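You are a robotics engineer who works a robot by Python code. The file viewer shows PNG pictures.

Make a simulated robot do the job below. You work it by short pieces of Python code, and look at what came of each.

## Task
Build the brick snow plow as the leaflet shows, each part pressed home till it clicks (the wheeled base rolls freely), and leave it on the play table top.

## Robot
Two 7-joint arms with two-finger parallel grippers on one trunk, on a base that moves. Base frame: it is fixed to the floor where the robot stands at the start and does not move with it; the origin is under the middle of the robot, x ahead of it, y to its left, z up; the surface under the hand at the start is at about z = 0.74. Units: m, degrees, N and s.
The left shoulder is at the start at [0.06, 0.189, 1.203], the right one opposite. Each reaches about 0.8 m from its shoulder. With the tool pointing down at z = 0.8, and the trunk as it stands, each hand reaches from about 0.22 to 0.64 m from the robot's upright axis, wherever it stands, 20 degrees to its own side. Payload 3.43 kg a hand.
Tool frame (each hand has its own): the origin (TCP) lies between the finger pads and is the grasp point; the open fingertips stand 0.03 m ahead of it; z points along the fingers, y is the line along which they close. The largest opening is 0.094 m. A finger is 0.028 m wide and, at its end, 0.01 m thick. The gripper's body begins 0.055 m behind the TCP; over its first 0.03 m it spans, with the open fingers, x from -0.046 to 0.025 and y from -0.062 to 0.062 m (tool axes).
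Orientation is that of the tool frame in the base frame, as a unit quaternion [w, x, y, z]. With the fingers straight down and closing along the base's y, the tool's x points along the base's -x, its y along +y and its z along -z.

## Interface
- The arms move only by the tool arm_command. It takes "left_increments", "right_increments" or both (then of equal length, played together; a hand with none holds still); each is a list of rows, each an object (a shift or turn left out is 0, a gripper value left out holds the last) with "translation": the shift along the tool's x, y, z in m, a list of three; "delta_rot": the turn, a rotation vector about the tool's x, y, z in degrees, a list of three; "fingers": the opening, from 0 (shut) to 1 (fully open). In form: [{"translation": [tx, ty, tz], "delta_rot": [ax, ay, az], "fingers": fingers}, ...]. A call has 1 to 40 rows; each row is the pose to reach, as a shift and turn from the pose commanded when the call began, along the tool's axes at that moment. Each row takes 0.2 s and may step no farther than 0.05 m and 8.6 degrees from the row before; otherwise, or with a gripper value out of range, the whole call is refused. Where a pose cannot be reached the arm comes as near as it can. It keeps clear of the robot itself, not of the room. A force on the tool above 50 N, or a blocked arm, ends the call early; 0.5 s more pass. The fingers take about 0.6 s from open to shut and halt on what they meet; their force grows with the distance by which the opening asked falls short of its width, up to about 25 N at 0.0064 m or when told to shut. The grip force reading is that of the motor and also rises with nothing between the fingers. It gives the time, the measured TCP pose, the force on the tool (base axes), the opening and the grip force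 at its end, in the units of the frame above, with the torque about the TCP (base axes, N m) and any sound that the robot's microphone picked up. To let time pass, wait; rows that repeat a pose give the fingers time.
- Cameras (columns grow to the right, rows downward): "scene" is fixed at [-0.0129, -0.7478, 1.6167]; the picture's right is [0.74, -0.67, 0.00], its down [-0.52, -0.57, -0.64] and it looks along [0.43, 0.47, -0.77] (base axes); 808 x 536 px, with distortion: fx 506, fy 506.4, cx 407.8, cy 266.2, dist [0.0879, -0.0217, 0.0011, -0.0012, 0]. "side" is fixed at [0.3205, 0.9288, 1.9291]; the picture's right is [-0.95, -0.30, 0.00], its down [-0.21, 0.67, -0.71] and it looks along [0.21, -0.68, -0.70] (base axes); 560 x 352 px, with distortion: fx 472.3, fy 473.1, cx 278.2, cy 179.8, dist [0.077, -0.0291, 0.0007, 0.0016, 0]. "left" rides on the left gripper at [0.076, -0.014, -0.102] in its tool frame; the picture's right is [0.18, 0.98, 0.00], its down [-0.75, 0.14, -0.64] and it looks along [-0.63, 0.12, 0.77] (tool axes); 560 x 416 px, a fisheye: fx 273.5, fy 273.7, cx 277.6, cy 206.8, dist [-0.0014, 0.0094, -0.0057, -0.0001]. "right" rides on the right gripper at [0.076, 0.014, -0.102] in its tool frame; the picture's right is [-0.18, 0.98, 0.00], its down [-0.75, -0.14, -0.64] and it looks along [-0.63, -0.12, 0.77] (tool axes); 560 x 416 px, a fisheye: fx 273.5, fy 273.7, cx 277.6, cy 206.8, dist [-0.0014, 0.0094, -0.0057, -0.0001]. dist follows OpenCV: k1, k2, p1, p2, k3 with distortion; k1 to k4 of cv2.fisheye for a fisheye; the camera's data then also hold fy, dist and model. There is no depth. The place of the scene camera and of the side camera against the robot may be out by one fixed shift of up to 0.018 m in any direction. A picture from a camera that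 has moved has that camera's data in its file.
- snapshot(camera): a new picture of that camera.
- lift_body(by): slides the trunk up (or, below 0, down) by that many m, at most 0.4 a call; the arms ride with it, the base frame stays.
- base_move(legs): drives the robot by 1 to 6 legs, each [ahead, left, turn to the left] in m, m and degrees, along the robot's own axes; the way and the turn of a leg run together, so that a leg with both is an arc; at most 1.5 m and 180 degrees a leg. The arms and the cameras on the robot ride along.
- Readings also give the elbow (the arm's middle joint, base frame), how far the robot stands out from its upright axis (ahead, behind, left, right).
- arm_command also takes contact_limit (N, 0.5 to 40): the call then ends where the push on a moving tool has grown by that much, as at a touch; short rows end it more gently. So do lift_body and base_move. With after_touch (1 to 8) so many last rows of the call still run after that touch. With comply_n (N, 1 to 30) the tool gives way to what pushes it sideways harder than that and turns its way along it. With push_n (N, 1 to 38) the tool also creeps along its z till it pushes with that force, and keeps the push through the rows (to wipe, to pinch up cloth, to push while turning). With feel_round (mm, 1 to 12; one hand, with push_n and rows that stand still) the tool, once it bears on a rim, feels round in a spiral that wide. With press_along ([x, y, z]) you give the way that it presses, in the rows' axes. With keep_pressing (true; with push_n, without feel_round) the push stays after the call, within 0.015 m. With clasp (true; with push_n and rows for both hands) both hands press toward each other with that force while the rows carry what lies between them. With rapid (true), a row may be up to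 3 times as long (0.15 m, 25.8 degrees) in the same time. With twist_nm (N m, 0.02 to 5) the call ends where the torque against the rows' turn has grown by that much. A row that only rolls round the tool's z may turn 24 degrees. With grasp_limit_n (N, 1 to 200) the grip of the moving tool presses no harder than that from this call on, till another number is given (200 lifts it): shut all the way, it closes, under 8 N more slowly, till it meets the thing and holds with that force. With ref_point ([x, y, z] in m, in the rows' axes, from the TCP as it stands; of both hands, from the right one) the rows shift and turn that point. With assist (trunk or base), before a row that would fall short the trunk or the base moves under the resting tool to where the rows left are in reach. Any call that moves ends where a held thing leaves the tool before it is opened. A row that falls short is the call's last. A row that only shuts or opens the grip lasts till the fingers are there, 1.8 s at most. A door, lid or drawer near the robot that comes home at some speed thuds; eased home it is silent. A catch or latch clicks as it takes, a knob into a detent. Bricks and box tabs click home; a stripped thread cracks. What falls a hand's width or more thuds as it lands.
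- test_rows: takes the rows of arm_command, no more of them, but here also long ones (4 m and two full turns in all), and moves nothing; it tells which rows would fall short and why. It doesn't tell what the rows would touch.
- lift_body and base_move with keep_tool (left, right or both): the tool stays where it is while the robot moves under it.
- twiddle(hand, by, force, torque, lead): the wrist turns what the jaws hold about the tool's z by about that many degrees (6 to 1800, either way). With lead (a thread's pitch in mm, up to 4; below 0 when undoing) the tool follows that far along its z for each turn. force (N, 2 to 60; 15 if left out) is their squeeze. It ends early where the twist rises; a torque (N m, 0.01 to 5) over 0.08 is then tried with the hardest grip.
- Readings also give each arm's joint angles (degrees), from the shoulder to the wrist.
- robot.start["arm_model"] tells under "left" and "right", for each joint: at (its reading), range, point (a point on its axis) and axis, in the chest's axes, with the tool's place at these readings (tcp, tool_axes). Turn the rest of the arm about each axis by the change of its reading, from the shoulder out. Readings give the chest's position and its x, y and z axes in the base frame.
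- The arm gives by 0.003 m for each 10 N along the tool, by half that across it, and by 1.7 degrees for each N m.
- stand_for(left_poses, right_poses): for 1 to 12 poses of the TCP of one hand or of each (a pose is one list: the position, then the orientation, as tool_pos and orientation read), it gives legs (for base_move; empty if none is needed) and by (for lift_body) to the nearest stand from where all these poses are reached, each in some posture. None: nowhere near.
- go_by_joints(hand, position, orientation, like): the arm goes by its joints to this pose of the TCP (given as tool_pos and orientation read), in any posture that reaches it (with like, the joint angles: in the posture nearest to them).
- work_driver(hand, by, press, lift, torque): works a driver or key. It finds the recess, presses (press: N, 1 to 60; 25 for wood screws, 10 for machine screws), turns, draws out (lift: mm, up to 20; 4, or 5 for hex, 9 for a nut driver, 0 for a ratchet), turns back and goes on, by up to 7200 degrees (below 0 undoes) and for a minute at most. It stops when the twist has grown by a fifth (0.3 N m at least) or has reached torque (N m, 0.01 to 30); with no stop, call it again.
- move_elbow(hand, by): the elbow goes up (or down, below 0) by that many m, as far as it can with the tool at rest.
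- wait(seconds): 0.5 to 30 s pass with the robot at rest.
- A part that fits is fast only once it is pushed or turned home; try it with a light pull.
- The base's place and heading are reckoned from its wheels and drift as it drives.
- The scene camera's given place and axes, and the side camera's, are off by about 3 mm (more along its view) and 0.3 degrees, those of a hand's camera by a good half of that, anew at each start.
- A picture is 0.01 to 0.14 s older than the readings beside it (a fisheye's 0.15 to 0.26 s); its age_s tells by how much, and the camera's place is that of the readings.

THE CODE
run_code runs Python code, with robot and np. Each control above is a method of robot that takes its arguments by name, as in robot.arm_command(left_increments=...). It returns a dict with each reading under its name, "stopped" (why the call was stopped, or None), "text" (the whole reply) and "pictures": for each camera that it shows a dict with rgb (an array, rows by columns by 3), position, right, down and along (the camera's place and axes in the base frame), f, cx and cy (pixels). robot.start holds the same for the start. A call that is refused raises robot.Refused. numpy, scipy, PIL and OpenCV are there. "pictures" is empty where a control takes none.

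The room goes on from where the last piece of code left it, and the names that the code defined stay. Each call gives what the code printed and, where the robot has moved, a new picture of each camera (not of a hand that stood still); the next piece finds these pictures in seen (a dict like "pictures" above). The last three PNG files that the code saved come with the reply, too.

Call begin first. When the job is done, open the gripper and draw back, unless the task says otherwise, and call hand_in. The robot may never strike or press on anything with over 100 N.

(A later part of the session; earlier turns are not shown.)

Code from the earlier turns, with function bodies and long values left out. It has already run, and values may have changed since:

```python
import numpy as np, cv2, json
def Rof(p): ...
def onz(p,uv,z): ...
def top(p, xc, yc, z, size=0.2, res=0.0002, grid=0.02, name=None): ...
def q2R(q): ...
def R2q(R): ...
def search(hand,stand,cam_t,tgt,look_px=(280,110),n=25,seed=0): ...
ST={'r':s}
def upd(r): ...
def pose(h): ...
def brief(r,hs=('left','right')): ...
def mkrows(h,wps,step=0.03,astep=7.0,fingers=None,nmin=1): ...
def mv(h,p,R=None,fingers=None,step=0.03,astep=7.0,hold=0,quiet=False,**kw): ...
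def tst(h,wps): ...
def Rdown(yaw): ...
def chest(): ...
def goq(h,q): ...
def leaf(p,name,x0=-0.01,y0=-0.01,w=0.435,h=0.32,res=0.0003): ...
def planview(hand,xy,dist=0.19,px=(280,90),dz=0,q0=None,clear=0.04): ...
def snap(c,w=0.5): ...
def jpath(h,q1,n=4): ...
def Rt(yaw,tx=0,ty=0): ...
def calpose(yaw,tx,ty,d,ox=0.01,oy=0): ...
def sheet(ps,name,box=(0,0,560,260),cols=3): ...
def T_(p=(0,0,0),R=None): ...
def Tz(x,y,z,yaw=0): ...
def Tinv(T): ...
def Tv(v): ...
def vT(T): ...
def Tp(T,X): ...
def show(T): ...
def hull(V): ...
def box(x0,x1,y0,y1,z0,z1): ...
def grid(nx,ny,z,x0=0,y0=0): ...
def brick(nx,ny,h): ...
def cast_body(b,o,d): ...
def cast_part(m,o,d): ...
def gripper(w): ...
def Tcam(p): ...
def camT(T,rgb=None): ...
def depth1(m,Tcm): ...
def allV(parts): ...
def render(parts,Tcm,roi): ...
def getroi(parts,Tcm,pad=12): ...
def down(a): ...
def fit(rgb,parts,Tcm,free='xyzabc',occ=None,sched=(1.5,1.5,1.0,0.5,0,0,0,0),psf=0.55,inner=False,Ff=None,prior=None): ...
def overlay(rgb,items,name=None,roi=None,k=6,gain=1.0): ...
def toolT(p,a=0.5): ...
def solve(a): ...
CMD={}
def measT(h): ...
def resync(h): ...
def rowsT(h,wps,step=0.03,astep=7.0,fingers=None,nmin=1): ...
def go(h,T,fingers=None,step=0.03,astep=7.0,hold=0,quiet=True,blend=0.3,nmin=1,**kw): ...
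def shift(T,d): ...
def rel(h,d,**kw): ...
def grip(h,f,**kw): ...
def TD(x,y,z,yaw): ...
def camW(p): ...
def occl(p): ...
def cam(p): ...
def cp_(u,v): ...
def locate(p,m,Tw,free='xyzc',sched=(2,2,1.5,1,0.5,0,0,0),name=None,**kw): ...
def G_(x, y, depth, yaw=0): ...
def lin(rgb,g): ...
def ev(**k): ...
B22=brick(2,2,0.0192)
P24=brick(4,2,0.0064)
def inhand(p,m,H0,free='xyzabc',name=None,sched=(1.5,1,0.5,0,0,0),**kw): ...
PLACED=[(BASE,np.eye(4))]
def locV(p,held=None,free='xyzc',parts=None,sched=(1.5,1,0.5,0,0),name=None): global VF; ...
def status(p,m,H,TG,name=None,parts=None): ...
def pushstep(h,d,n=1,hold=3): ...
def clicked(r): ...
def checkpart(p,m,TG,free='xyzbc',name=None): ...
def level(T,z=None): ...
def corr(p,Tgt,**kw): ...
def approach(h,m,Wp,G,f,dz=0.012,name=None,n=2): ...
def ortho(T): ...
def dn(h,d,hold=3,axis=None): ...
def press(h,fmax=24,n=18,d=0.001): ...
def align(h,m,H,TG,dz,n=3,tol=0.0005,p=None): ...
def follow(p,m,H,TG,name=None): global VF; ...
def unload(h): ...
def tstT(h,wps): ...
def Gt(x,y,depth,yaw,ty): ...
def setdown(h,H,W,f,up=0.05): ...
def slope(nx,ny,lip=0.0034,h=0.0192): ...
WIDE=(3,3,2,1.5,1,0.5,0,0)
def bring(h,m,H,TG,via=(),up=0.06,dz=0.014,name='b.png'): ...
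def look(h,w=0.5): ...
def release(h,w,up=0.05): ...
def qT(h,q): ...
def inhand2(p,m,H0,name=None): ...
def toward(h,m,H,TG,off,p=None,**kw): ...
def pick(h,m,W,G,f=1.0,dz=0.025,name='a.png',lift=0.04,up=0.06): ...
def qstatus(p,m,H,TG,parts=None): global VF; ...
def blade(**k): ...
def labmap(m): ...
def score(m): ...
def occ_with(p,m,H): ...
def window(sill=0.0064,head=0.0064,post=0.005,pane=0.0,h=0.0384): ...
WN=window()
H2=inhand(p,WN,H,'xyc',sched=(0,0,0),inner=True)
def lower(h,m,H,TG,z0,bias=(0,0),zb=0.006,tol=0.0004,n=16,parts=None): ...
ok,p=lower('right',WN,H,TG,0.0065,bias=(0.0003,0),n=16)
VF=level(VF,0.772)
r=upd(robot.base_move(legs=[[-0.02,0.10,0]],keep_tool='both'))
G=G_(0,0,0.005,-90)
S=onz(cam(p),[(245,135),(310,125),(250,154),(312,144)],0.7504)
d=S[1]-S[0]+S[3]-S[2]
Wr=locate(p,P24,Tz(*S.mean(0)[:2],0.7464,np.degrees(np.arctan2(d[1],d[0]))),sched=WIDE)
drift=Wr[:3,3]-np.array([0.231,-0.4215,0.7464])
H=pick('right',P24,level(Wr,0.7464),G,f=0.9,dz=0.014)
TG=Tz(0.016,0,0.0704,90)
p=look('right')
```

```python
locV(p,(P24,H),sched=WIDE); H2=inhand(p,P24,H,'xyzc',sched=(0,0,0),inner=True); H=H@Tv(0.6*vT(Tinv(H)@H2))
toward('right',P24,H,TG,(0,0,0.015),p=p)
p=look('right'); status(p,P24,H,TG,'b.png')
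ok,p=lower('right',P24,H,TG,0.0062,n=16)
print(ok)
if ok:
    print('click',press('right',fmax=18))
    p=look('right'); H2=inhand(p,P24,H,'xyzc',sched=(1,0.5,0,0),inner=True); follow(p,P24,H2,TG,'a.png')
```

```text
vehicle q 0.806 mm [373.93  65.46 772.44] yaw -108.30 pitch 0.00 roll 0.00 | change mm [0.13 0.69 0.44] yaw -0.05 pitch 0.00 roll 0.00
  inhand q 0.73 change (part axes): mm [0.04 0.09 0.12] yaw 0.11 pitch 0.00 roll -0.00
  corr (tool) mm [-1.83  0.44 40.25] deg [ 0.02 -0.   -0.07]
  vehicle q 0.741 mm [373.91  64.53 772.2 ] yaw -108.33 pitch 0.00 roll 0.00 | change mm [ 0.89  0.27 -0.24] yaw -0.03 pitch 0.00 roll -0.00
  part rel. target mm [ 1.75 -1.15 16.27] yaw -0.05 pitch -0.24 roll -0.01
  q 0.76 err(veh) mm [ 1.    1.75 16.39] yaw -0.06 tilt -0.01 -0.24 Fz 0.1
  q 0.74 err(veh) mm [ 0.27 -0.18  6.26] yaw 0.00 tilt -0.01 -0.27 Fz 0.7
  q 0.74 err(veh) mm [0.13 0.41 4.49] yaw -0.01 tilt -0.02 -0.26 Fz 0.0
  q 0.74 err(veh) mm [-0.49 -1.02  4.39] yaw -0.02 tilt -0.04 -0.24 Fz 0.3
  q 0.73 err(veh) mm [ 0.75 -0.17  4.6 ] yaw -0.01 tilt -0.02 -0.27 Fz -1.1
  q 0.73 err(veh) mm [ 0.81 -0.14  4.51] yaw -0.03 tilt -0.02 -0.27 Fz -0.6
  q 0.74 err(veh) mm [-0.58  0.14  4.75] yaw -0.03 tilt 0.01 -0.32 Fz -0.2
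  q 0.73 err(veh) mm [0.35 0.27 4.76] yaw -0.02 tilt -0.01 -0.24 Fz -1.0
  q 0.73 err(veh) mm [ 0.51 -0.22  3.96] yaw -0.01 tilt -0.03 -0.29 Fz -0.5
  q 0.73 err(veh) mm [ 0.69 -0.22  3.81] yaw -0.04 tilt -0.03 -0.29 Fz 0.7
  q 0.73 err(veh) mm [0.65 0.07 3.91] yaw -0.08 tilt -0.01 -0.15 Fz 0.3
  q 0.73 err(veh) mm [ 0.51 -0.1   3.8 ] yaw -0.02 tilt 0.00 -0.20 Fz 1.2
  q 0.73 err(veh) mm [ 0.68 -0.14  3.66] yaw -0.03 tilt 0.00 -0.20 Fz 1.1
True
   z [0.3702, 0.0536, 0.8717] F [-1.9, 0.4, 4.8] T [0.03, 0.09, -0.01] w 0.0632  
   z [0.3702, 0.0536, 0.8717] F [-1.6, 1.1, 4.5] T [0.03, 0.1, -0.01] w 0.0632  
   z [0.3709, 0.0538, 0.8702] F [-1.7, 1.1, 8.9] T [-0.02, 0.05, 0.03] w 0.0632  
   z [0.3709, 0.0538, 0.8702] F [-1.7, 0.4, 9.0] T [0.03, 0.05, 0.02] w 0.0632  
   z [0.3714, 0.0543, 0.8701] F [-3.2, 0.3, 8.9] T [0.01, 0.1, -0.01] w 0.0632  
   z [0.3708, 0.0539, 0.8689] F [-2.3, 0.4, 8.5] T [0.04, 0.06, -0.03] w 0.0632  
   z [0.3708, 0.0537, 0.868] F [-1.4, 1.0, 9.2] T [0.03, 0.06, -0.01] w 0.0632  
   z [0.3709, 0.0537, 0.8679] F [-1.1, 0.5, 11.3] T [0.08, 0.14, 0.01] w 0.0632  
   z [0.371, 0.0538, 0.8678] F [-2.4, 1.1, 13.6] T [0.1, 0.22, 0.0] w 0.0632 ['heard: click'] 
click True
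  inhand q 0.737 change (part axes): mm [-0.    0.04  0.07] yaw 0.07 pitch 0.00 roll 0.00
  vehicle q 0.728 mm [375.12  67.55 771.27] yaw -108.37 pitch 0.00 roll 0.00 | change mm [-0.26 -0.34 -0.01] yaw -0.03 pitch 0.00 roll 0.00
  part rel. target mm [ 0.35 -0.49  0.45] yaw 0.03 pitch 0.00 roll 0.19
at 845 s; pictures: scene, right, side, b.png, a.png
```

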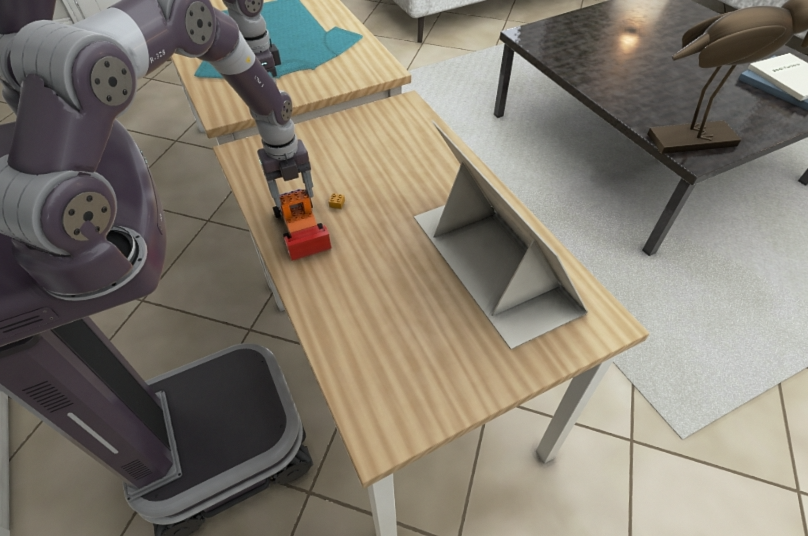

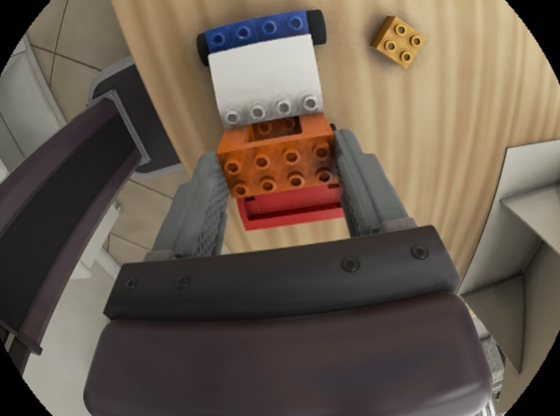

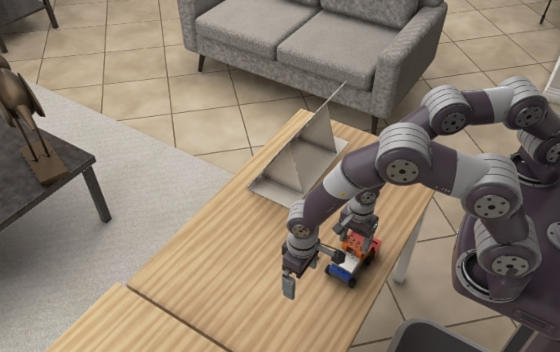

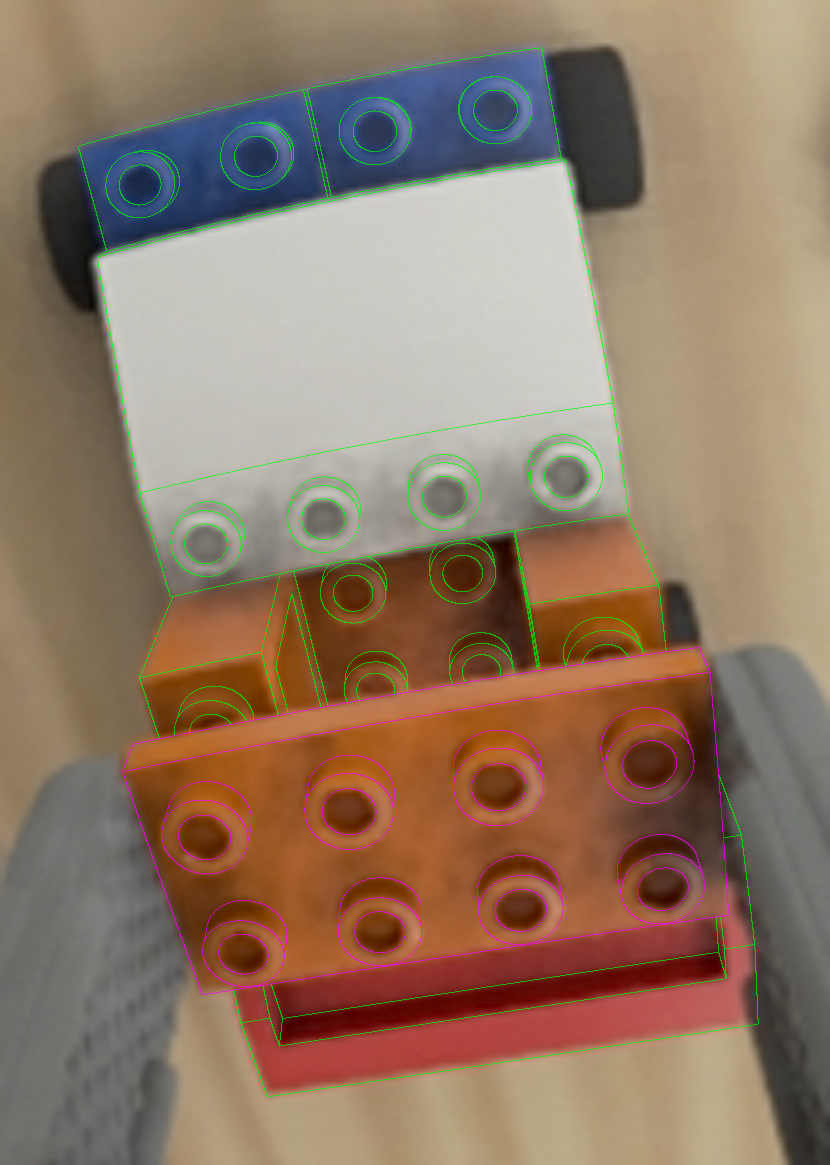

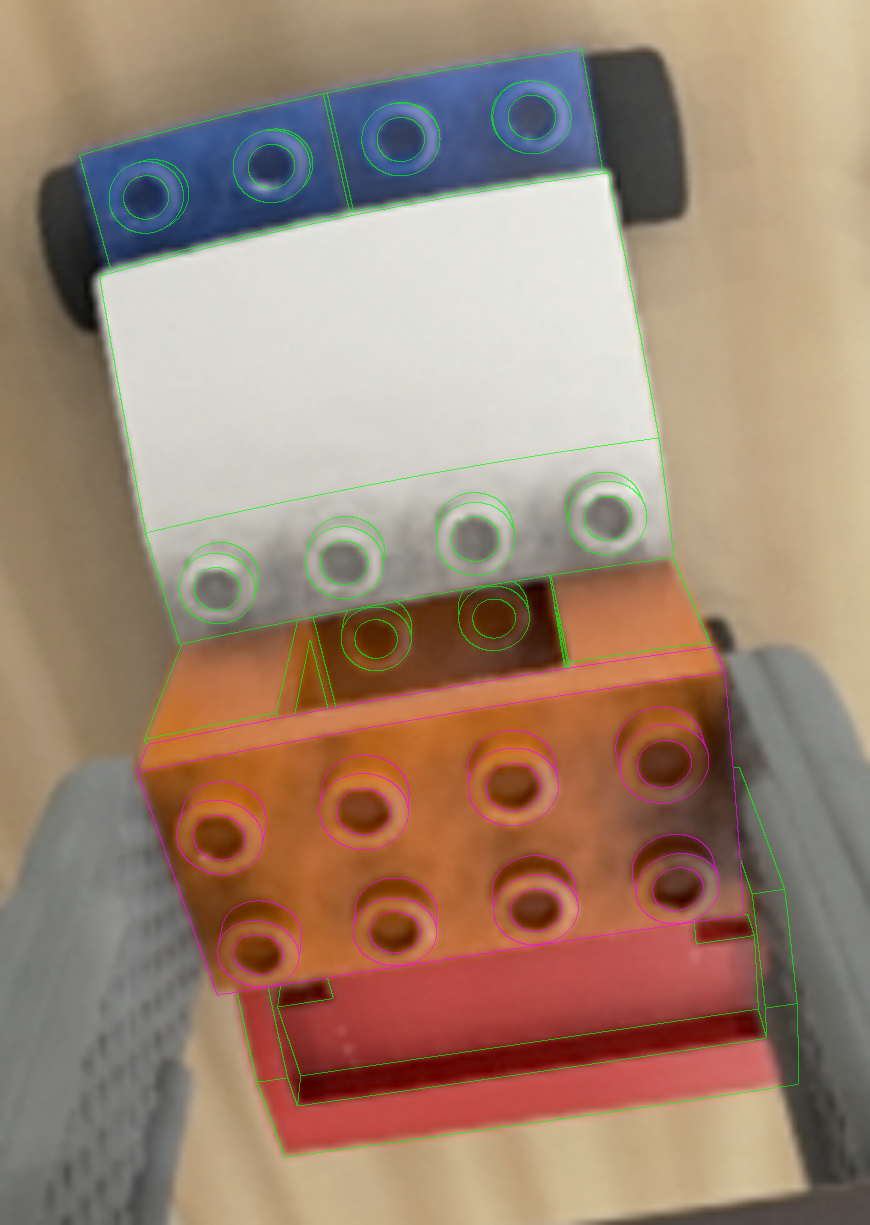

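```python
import inspect
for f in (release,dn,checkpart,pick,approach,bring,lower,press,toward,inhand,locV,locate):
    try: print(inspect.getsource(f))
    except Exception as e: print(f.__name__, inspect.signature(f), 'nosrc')
dn('right',0.001)
release('right',0.064)
PLACED.append((P24,TG))
p=look('right')
print(brief())
```

```text
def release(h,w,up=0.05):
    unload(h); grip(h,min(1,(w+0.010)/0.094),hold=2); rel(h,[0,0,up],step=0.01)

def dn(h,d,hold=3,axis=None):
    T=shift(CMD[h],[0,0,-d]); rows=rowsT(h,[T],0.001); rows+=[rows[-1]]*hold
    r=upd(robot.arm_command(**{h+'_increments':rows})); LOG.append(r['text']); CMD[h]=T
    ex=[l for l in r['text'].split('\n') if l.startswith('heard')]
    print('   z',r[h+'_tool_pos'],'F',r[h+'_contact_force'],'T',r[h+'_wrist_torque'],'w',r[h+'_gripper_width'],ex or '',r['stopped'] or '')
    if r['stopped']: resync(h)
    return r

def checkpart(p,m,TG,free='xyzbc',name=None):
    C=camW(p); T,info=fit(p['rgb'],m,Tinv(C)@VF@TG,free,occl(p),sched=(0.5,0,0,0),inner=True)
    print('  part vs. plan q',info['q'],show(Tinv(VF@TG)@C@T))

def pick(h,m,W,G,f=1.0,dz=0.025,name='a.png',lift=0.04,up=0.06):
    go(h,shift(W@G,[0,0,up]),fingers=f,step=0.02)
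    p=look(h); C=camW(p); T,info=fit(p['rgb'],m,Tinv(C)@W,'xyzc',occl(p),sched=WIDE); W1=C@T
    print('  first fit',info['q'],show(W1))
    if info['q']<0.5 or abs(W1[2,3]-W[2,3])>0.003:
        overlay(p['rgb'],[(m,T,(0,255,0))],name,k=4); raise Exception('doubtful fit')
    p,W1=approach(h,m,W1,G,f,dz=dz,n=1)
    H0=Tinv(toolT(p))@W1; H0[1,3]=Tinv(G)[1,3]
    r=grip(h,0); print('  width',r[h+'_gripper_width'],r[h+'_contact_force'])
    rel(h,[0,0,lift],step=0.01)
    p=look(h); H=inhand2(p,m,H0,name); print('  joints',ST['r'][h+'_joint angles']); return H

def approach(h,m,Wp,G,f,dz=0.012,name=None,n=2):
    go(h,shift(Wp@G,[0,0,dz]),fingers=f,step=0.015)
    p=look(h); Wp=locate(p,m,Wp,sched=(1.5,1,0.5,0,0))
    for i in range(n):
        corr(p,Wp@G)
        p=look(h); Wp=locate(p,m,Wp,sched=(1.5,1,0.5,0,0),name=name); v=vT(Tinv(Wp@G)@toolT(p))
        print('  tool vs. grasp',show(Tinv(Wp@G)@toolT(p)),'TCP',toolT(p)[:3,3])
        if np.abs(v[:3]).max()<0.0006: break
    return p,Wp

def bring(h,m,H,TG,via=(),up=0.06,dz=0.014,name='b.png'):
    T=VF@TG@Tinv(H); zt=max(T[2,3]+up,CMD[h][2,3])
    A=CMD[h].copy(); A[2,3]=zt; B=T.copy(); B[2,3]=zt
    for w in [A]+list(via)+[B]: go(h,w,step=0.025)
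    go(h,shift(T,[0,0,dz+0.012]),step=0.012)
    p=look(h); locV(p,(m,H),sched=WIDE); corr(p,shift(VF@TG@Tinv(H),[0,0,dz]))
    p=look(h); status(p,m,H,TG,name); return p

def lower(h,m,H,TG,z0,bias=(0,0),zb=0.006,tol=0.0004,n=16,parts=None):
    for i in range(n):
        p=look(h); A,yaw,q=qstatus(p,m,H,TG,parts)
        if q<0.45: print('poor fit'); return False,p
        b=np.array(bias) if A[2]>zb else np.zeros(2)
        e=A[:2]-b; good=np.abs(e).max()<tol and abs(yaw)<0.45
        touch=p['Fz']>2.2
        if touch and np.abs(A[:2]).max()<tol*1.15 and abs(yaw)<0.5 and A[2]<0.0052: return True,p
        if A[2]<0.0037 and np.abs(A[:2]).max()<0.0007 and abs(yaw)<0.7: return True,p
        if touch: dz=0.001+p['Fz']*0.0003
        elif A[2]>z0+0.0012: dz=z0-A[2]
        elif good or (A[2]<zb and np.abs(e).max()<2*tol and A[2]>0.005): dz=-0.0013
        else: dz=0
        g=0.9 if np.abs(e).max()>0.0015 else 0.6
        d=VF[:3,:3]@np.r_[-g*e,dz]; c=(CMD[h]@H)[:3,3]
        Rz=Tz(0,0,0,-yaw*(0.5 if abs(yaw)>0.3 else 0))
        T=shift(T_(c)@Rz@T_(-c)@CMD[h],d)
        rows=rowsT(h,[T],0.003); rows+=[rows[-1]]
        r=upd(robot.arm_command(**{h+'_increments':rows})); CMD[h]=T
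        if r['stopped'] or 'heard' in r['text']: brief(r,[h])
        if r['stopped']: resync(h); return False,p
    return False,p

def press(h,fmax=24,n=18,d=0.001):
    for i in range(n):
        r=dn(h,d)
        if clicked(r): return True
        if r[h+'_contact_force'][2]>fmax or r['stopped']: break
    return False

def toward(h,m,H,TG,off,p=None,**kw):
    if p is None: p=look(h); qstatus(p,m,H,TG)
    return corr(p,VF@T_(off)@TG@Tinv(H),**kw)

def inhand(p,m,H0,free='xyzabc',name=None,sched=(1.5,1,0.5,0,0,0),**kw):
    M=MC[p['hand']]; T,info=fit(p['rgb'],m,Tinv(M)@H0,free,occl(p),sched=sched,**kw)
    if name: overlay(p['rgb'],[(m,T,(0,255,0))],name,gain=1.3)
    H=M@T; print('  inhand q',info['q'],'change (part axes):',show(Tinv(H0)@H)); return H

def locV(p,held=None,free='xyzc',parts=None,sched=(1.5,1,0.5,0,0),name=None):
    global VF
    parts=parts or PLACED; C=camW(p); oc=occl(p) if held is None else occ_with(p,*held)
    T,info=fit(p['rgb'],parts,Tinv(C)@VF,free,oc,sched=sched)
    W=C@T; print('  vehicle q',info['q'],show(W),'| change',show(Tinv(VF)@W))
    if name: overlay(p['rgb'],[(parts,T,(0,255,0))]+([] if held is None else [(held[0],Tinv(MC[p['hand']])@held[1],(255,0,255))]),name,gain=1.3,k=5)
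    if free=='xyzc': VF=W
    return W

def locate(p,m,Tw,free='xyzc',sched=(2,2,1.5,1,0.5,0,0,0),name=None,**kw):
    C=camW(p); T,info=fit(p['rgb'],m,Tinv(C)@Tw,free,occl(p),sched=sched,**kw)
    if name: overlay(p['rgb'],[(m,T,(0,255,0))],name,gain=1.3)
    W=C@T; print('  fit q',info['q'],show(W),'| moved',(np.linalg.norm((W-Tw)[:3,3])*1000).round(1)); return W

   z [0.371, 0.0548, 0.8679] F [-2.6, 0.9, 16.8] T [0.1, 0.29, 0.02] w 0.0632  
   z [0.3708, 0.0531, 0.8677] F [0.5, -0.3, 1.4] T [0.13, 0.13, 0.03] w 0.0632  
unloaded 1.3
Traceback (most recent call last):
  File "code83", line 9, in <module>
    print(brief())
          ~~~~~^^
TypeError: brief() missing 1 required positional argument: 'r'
at 852 s; pictures: scene, right, side
```

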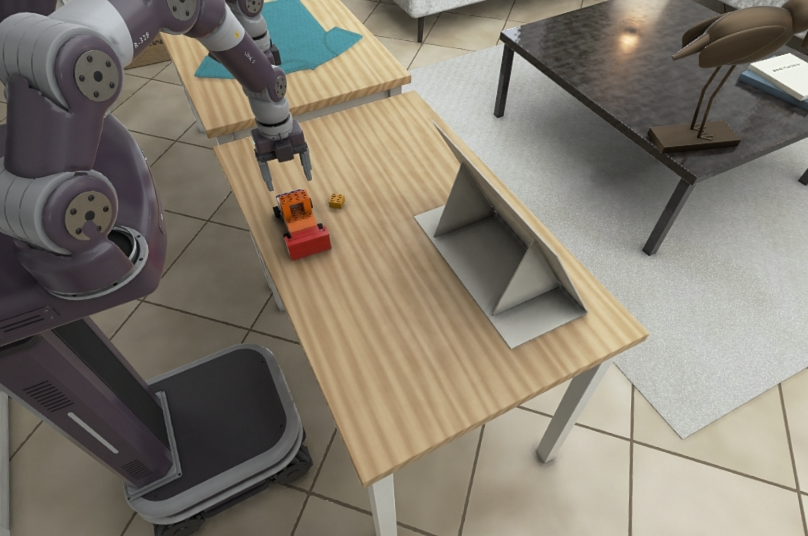

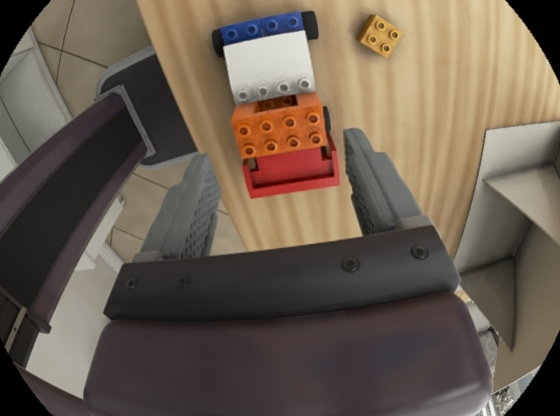

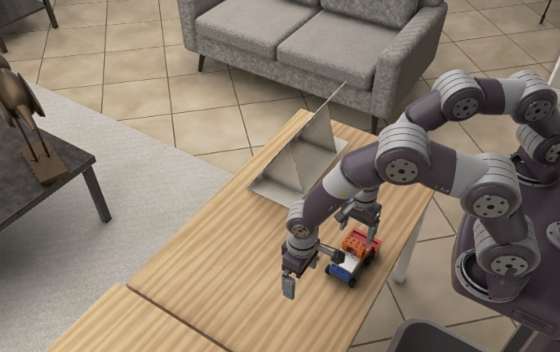

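```python
print(len(PLACED))
locV(p,sched=(2,1.5,1,0.5,0,0),name='a.png'); checkpart(p,P24,TG)
VF=level(VF,0.772)
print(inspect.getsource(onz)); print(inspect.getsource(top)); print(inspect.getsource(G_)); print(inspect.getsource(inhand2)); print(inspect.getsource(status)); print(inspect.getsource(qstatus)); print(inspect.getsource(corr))
print(onz(cam(p),381,32,0.7592) if True else None)
top(cam(p),0.48,0.06,0.7592,0.1,name='b.png')
```

```text
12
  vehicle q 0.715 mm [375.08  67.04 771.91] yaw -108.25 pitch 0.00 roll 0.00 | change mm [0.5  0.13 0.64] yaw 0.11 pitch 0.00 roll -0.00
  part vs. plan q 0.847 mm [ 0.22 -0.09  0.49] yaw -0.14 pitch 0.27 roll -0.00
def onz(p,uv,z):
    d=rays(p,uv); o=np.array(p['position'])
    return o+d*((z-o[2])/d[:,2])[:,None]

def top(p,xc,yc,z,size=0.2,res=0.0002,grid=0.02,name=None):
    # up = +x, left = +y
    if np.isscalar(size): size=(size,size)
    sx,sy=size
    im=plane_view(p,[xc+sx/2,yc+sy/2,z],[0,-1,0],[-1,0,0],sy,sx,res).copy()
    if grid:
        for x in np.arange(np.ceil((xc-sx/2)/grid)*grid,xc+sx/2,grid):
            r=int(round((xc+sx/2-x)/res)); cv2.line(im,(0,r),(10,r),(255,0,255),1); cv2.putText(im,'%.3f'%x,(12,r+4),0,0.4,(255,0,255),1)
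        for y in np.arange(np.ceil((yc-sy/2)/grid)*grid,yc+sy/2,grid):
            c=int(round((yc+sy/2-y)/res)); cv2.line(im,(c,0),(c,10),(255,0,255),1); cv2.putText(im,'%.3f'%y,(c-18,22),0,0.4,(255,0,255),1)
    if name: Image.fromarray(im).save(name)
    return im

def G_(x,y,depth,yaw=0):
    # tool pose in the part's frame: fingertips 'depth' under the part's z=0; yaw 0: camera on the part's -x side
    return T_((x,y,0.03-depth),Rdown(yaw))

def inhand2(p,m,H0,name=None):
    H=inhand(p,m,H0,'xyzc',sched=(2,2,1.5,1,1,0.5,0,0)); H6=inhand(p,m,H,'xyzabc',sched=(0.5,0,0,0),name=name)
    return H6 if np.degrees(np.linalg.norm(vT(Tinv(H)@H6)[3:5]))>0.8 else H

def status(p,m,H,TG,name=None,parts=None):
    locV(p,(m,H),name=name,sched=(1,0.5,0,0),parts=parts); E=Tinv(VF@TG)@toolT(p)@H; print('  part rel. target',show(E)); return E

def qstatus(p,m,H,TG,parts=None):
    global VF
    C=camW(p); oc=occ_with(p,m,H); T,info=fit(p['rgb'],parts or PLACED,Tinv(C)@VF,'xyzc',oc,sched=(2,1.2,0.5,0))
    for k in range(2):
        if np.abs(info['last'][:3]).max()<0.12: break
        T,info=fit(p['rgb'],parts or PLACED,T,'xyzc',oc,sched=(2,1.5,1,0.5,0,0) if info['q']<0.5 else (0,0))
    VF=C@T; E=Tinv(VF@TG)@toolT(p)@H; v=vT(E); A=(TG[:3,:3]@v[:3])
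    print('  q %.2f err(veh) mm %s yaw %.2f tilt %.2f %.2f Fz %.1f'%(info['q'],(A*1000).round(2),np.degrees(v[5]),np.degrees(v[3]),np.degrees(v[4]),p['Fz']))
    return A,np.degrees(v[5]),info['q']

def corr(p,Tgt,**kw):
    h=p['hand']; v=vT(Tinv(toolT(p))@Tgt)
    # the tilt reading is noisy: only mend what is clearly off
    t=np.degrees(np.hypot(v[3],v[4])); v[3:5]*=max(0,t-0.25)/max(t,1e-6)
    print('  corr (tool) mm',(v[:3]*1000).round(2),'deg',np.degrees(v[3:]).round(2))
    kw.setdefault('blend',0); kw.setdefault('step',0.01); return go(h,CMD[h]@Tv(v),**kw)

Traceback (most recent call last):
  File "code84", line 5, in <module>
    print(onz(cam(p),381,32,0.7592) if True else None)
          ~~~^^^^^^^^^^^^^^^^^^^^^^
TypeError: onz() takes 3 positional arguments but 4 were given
at 852 s; pictures: a.png
```

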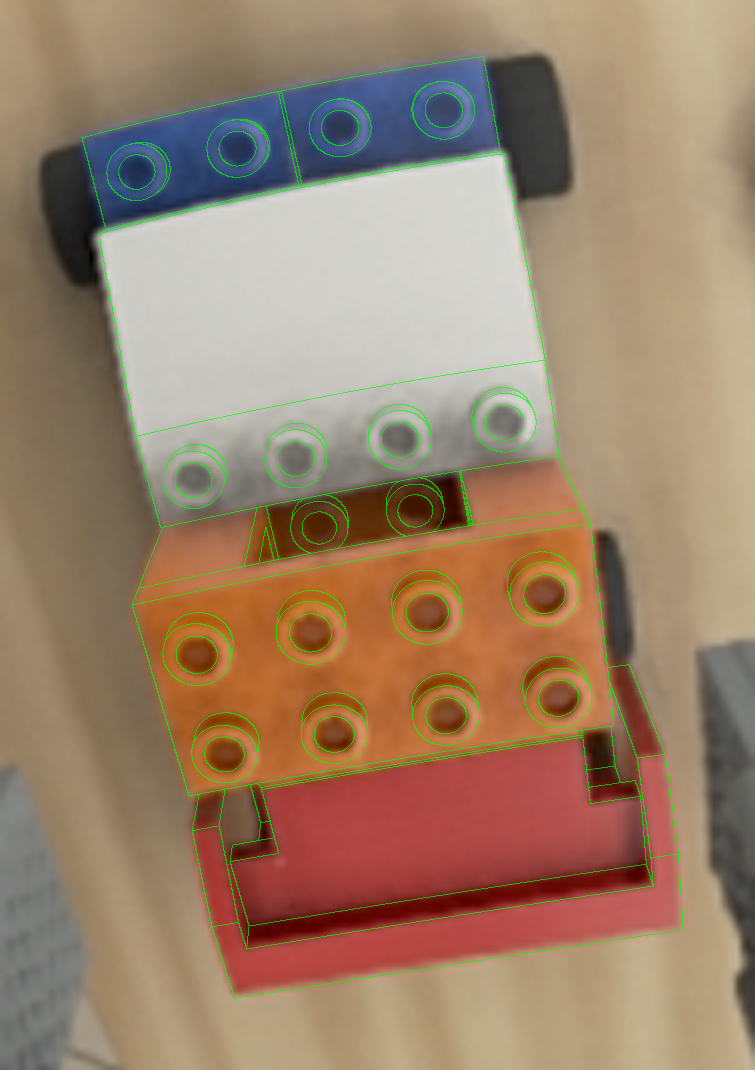

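```python
top(cam(p),0.48,0.06,0.7592,0.1,name='b.png')
print(onz(cam(p),np.array([[381,32.]]),0.7592))
print(ST['r']['text'])
```

```text
[[0.4879 0.0688 0.7592]]
clock: 852.1
left_tool_pos: [0.4721, 0.2793, 0.9597]
left_orientation: [-0.001, 0.13, 0.992, -0.001]
left_contact_force: [0.5, -0.7, -0.1]
left_mean force: [0.44, 0.02, 0.18]
left_wrist_torque: [0.0, 0.01, 0.02]
left_gripper_width: 0.0941
left_grasp_force: 0.1
left_joint angles: [20.8, 27.0, 33.2, 88.8, 0.1, 30.9, -21.2]
left_elbow: [0.3002, 0.261, 1.3796]
right_tool_pos: [0.3702, 0.0539, 0.9159]
right_orientation: [0.002, 0.81, 0.586, 0.001]
right_contact_force: [-0.1, 0.1, 0.8]
right_mean force: [0.02, 0.0, 0.07]
right_wrist_torque: [0.0, -0.02, 0.02]
right_gripper_width: 0.074
right_grasp_force: 0.1
right_joint angles: [-40.0, 38.3, 31.9, 79.0, -0.5, 30.5, 134.1]
right_elbow: [0.2153, -0.0187, 1.3359]
trunk travel left (down, up): [-0.763, 0.227]
robot x, y, heading: [-0.0287, 0.0705, -14.7]
stands out: [0.484, 0.261, 0.393, 0.28]
chest position: [-0.027, 0.0695, 1.1907]
chest axes: [[0.9674, -0.2532, -0.0017], [0.2532, 0.9674, -0.0013], [0.002, 0.0008, 1.0]]
at 852 s; pictures: b.png
```

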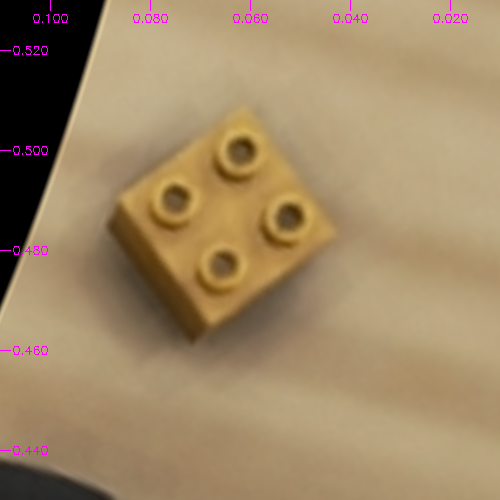

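```python
resync('left'); go('left',TD(0.46,0.36,0.96,-15),step=0.025)
W=Tz(0.488,0.066,0.7592,-53)
W=locate(p,B22,W,'xyc',sched=WIDE)
G=G_(0,0,0.012,0)
T=W@G; T[2,3]=0.92
go('right',T,fingers=0.62,step=0.02)
go('right',shift(W@G,[0,0,0.06]),step=0.02)
p=look('right'); W=locate(p,B22,W,'xyc',sched=WIDE,name='a.png'); locate(p,B22,W,'xyzc',sched=(0.5,0,0,0))
brief(ST['r'],['right'])
```

```text
fit q 0.768 mm [486.83  64.5  759.2 ] yaw -54.01 pitch -0.00 roll 0.00 | moved 1.9
  fit q 0.825 mm [486.83  64.95 759.2 ] yaw -53.96 pitch 0.00 roll 0.00 | moved 0.4
  fit q 0.825 mm [486.89  64.86 758.94] yaw -53.94 pitch 0.00 roll 0.00 | moved 0.3
t 857.5 stopped None
  right [0.4874, 0.0641, 0.8372] [0.002, 0.453, 0.892, 0.001] F [-0.9, 0.5, -0.3] T [0.01, -0.05, 0.01] w 0.0582 g 0.1
at 857 s; pictures: scene, right, left, side, a.png
```

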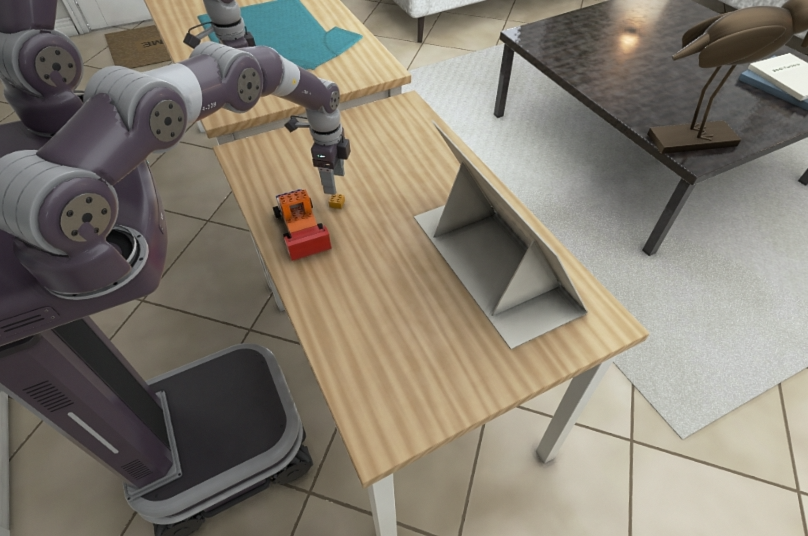

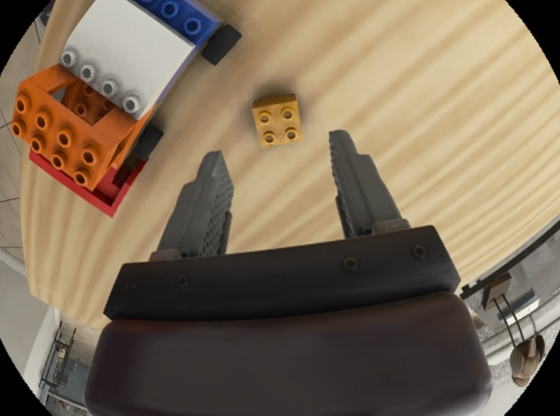

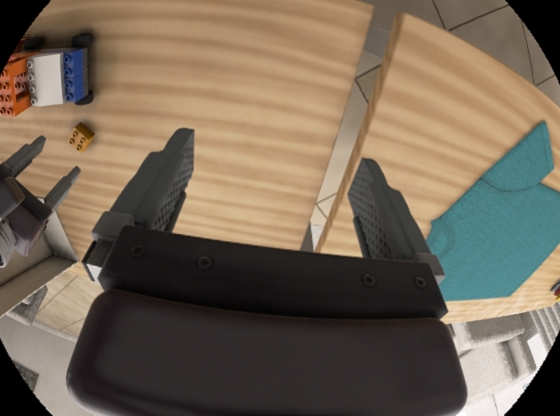

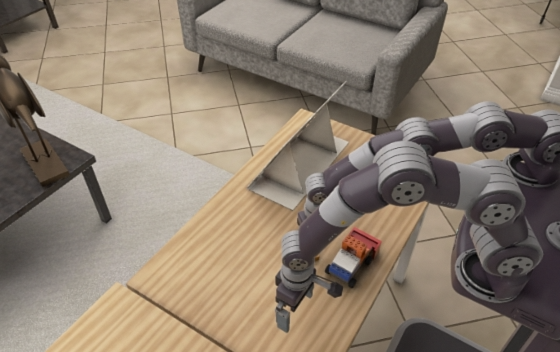

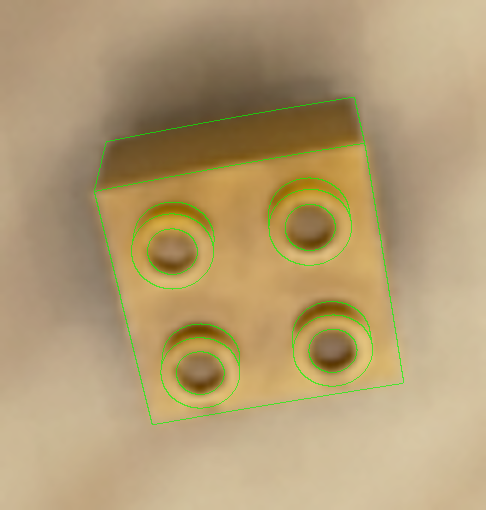

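```python
h='right'
go(h,shift(W@G,[0,0,0.025]),step=0.012)
p=look(h); W=locate(p,B22,W,'xyc',sched=(1.5,1,0.5,0,0))
corr(p,W@G)
p=look(h); W=locate(p,B22,W,'xyc',sched=(1.5,1,0.5,0,0)); W4=locate(p,B22,W,'xyzc',sched=(0.5,0,0))
print('tool vs grasp',show(Tinv(W@G)@toolT(p)),p['Fz'])
H0=Tinv(toolT(p))@W; H0[1,3]=0
r=grip(h,0); print('width',r[h+'_gripper_width'],r[h+'_contact_force'])
rel(h,[0,0,0.04],step=0.01)
p=look(h); H=inhand(p,B22,H0,'xyc',sched=(2,1.5,1,0.5,0,0),name='a.png'); Hz=inhand(p,B22,H,'xyzc',sched=(0.5,0,0)); H6=inhand(p,B22,H,'xyzabc',sched=(0.5,0,0))
print(show(H))
```

```text
fit q 0.802 mm [486.92  64.4  759.2 ] yaw -53.87 pitch -0.00 roll 0.00 | moved 0.6
  corr (tool) mm [ 0.95  1.32 24.82] deg [0.01 0.01 0.03]
  fit q 0.799 mm [487.04  64.26 759.2 ] yaw -53.86 pitch -0.00 roll 0.00 | moved 0.2
  fit q 0.8 mm [487.07  64.2  759.1 ] yaw -53.87 pitch -0.00 roll 0.00 | moved 0.1
tool vs grasp mm [ 0.01  1.63 -0.95] yaw -0.01 pitch -0.25 roll -0.21 0.5
width 0.0304 [-0.1, -0.7, 1.7]
  inhand q 0.591 change (part axes): mm [ 0.65 -0.02 -0.  ] yaw 0.08 pitch 0.00 roll -0.00
  inhand q 0.599 change (part axes): mm [ 0.31 -0.06 -0.51] yaw -0.00 pitch -0.00 roll -0.00
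  inhand q 0.596 change (part axes): mm [ 0.25 -0.05 -0.43] yaw 0.09 pitch -0.12 roll 0.20
mm [-0.57 -0.02 18.94] yaw 179.93 pitch -0.25 roll 179.79
at 863 s; pictures: scene, right, side, a.png
```

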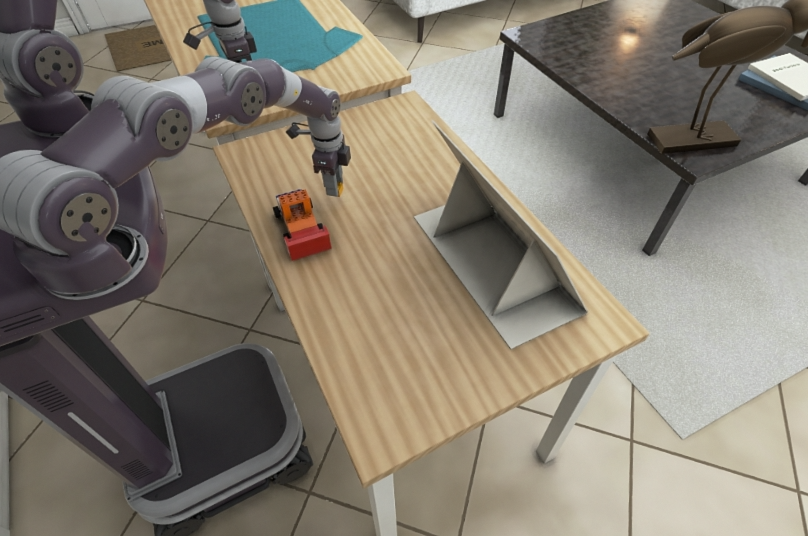

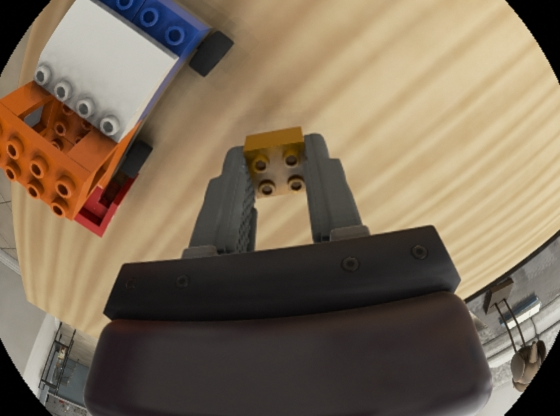

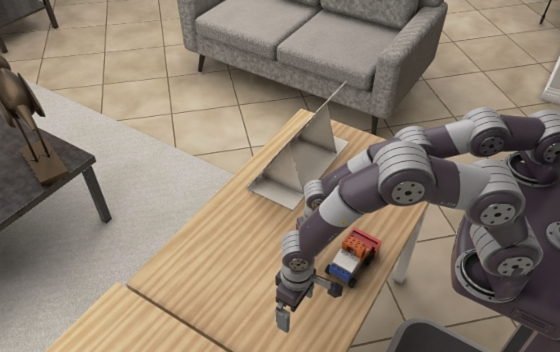

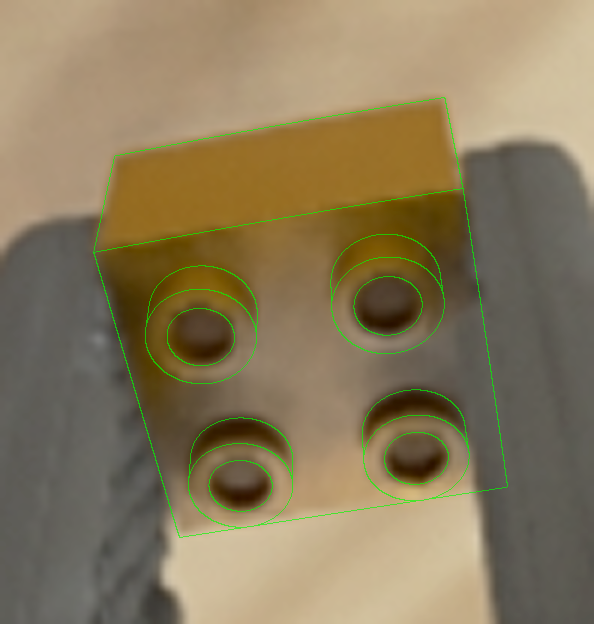

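```python
H=H@Tv(0.6*vT(Tinv(H)@Hz)); print(show(H))
TG=Tz(0.016,0,0.0896,0)
p=bring('right',B22,H,TG,up=0.05,dz=0.012,name='b.png')
Hc=inhand(p,B22,H,'xyc',sched=(1,0.5,0,0))
brief(ST['r'],['right']); print(ST['r']['right_joint angles'])
```

```text
mm [-0.75 -0.05 19.25] yaw 179.93 pitch -0.25 roll 179.79
  vehicle q 0.773 mm [374.6   67.06 772.71] yaw -108.32 pitch 0.00 roll -0.00 | change mm [ 0.13 -0.46  0.71] yaw -0.06 pitch 0.00 roll -0.00
  corr (tool) mm [-0.48 -2.03 10.86] deg [ 0.    0.   -0.05]
  vehicle q 0.752 mm [374.99  66.45 772.29] yaw -108.33 pitch -0.00 roll -0.00 | change mm [ 0.46  0.56 -0.42] yaw -0.01 pitch -0.00 roll 0.00
  part rel. target mm [-0.18 -1.07 12.55] yaw -0.01 pitch -0.11 roll 0.03
  inhand q 0.621 change (part axes): mm [-0.19  0.15 -0.  ] yaw -0.14 pitch 0.00 roll -0.00
t 869.7 stopped None
  right [0.37, 0.0533, 0.8943] [0.004, 0.811, 0.585, -0.002] F [0.1, 1.2, -0.1] T [-0.02, 0.01, -0.02] w 0.0304 g 25.7
[-39.9, 41.4, 32.6, 77.3, -0.7, 28.7, 134.3]
at 870 s; pictures: scene, right, side, b.png
```

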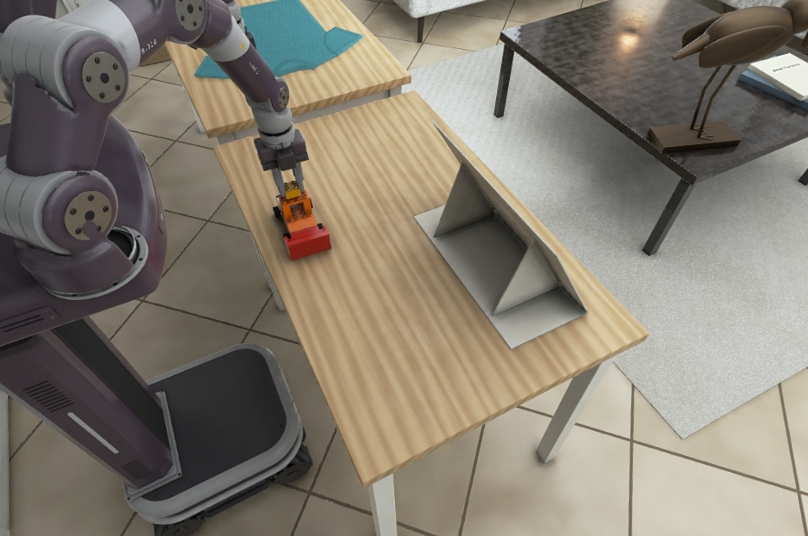

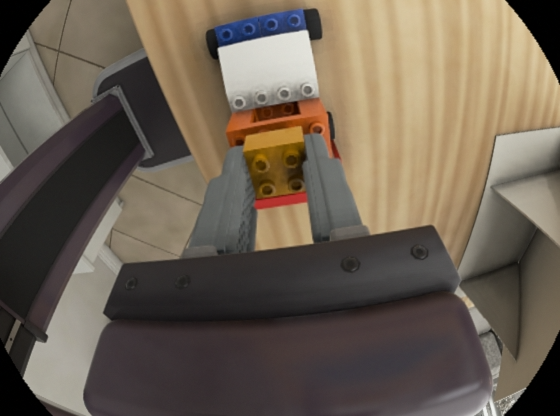

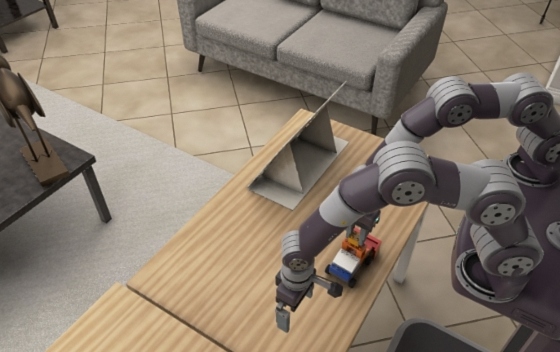

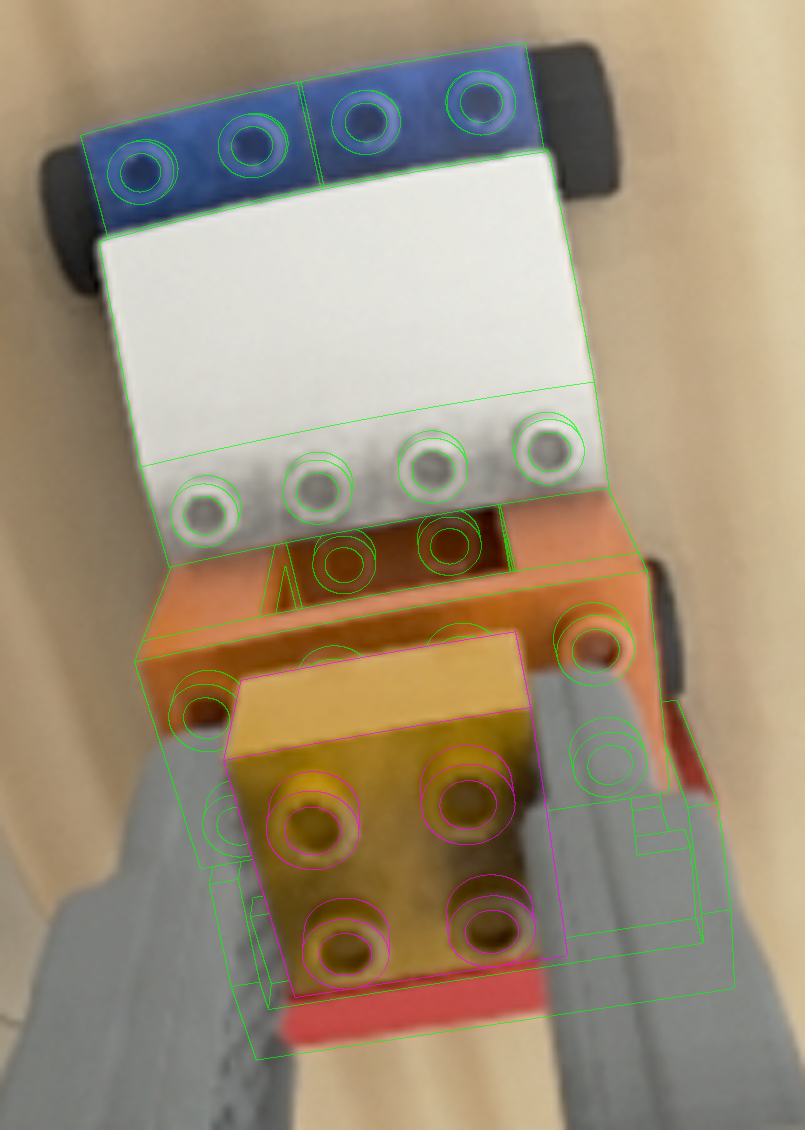

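```python
ok,p=lower('right',B22,H,TG,0.0075)
print(ok); status(p,B22,H,TG,'b.png')
```

```text
q 0.75 err(veh) mm [-0.2  -1.1  12.59] yaw -0.03 tilt 0.03 -0.11 Fz 0.0
  q 0.75 err(veh) mm [-0.38 -0.22  7.27] yaw -0.01 tilt 0.03 -0.16 Fz 1.1
  q 0.76 err(veh) mm [ 0.48 -0.15  7.12] yaw -0.04 tilt -0.01 -0.17 Fz 0.4
  q 0.75 err(veh) mm [0.43 0.29 6.14] yaw -0.06 tilt 0.01 -0.11 Fz -0.3
  q 0.74 err(veh) mm [ 0.04 -0.11  6.45] yaw -0.03 tilt 0.01 -0.11 Fz 0.2
  q 0.75 err(veh) mm [-0.3  -0.54  5.41] yaw -0.02 tilt -0.04 -0.14 Fz 0.1
  q 0.74 err(veh) mm [0.38 0.22 3.61] yaw 0.22 tilt -0.07 -0.10 Fz 0.9
True
  vehicle q 0.745 mm [375.04  67.27 772.09] yaw -108.67 pitch -0.00 roll -0.00 | change mm [-0.04  0.03  0.11] yaw -0.00 pitch 0.00 roll 0.00
  part rel. target mm [0.42 0.19 3.5 ] yaw 0.22 pitch -0.10 roll -0.07
at 877 s; pictures: scene, right, side, b.png
```

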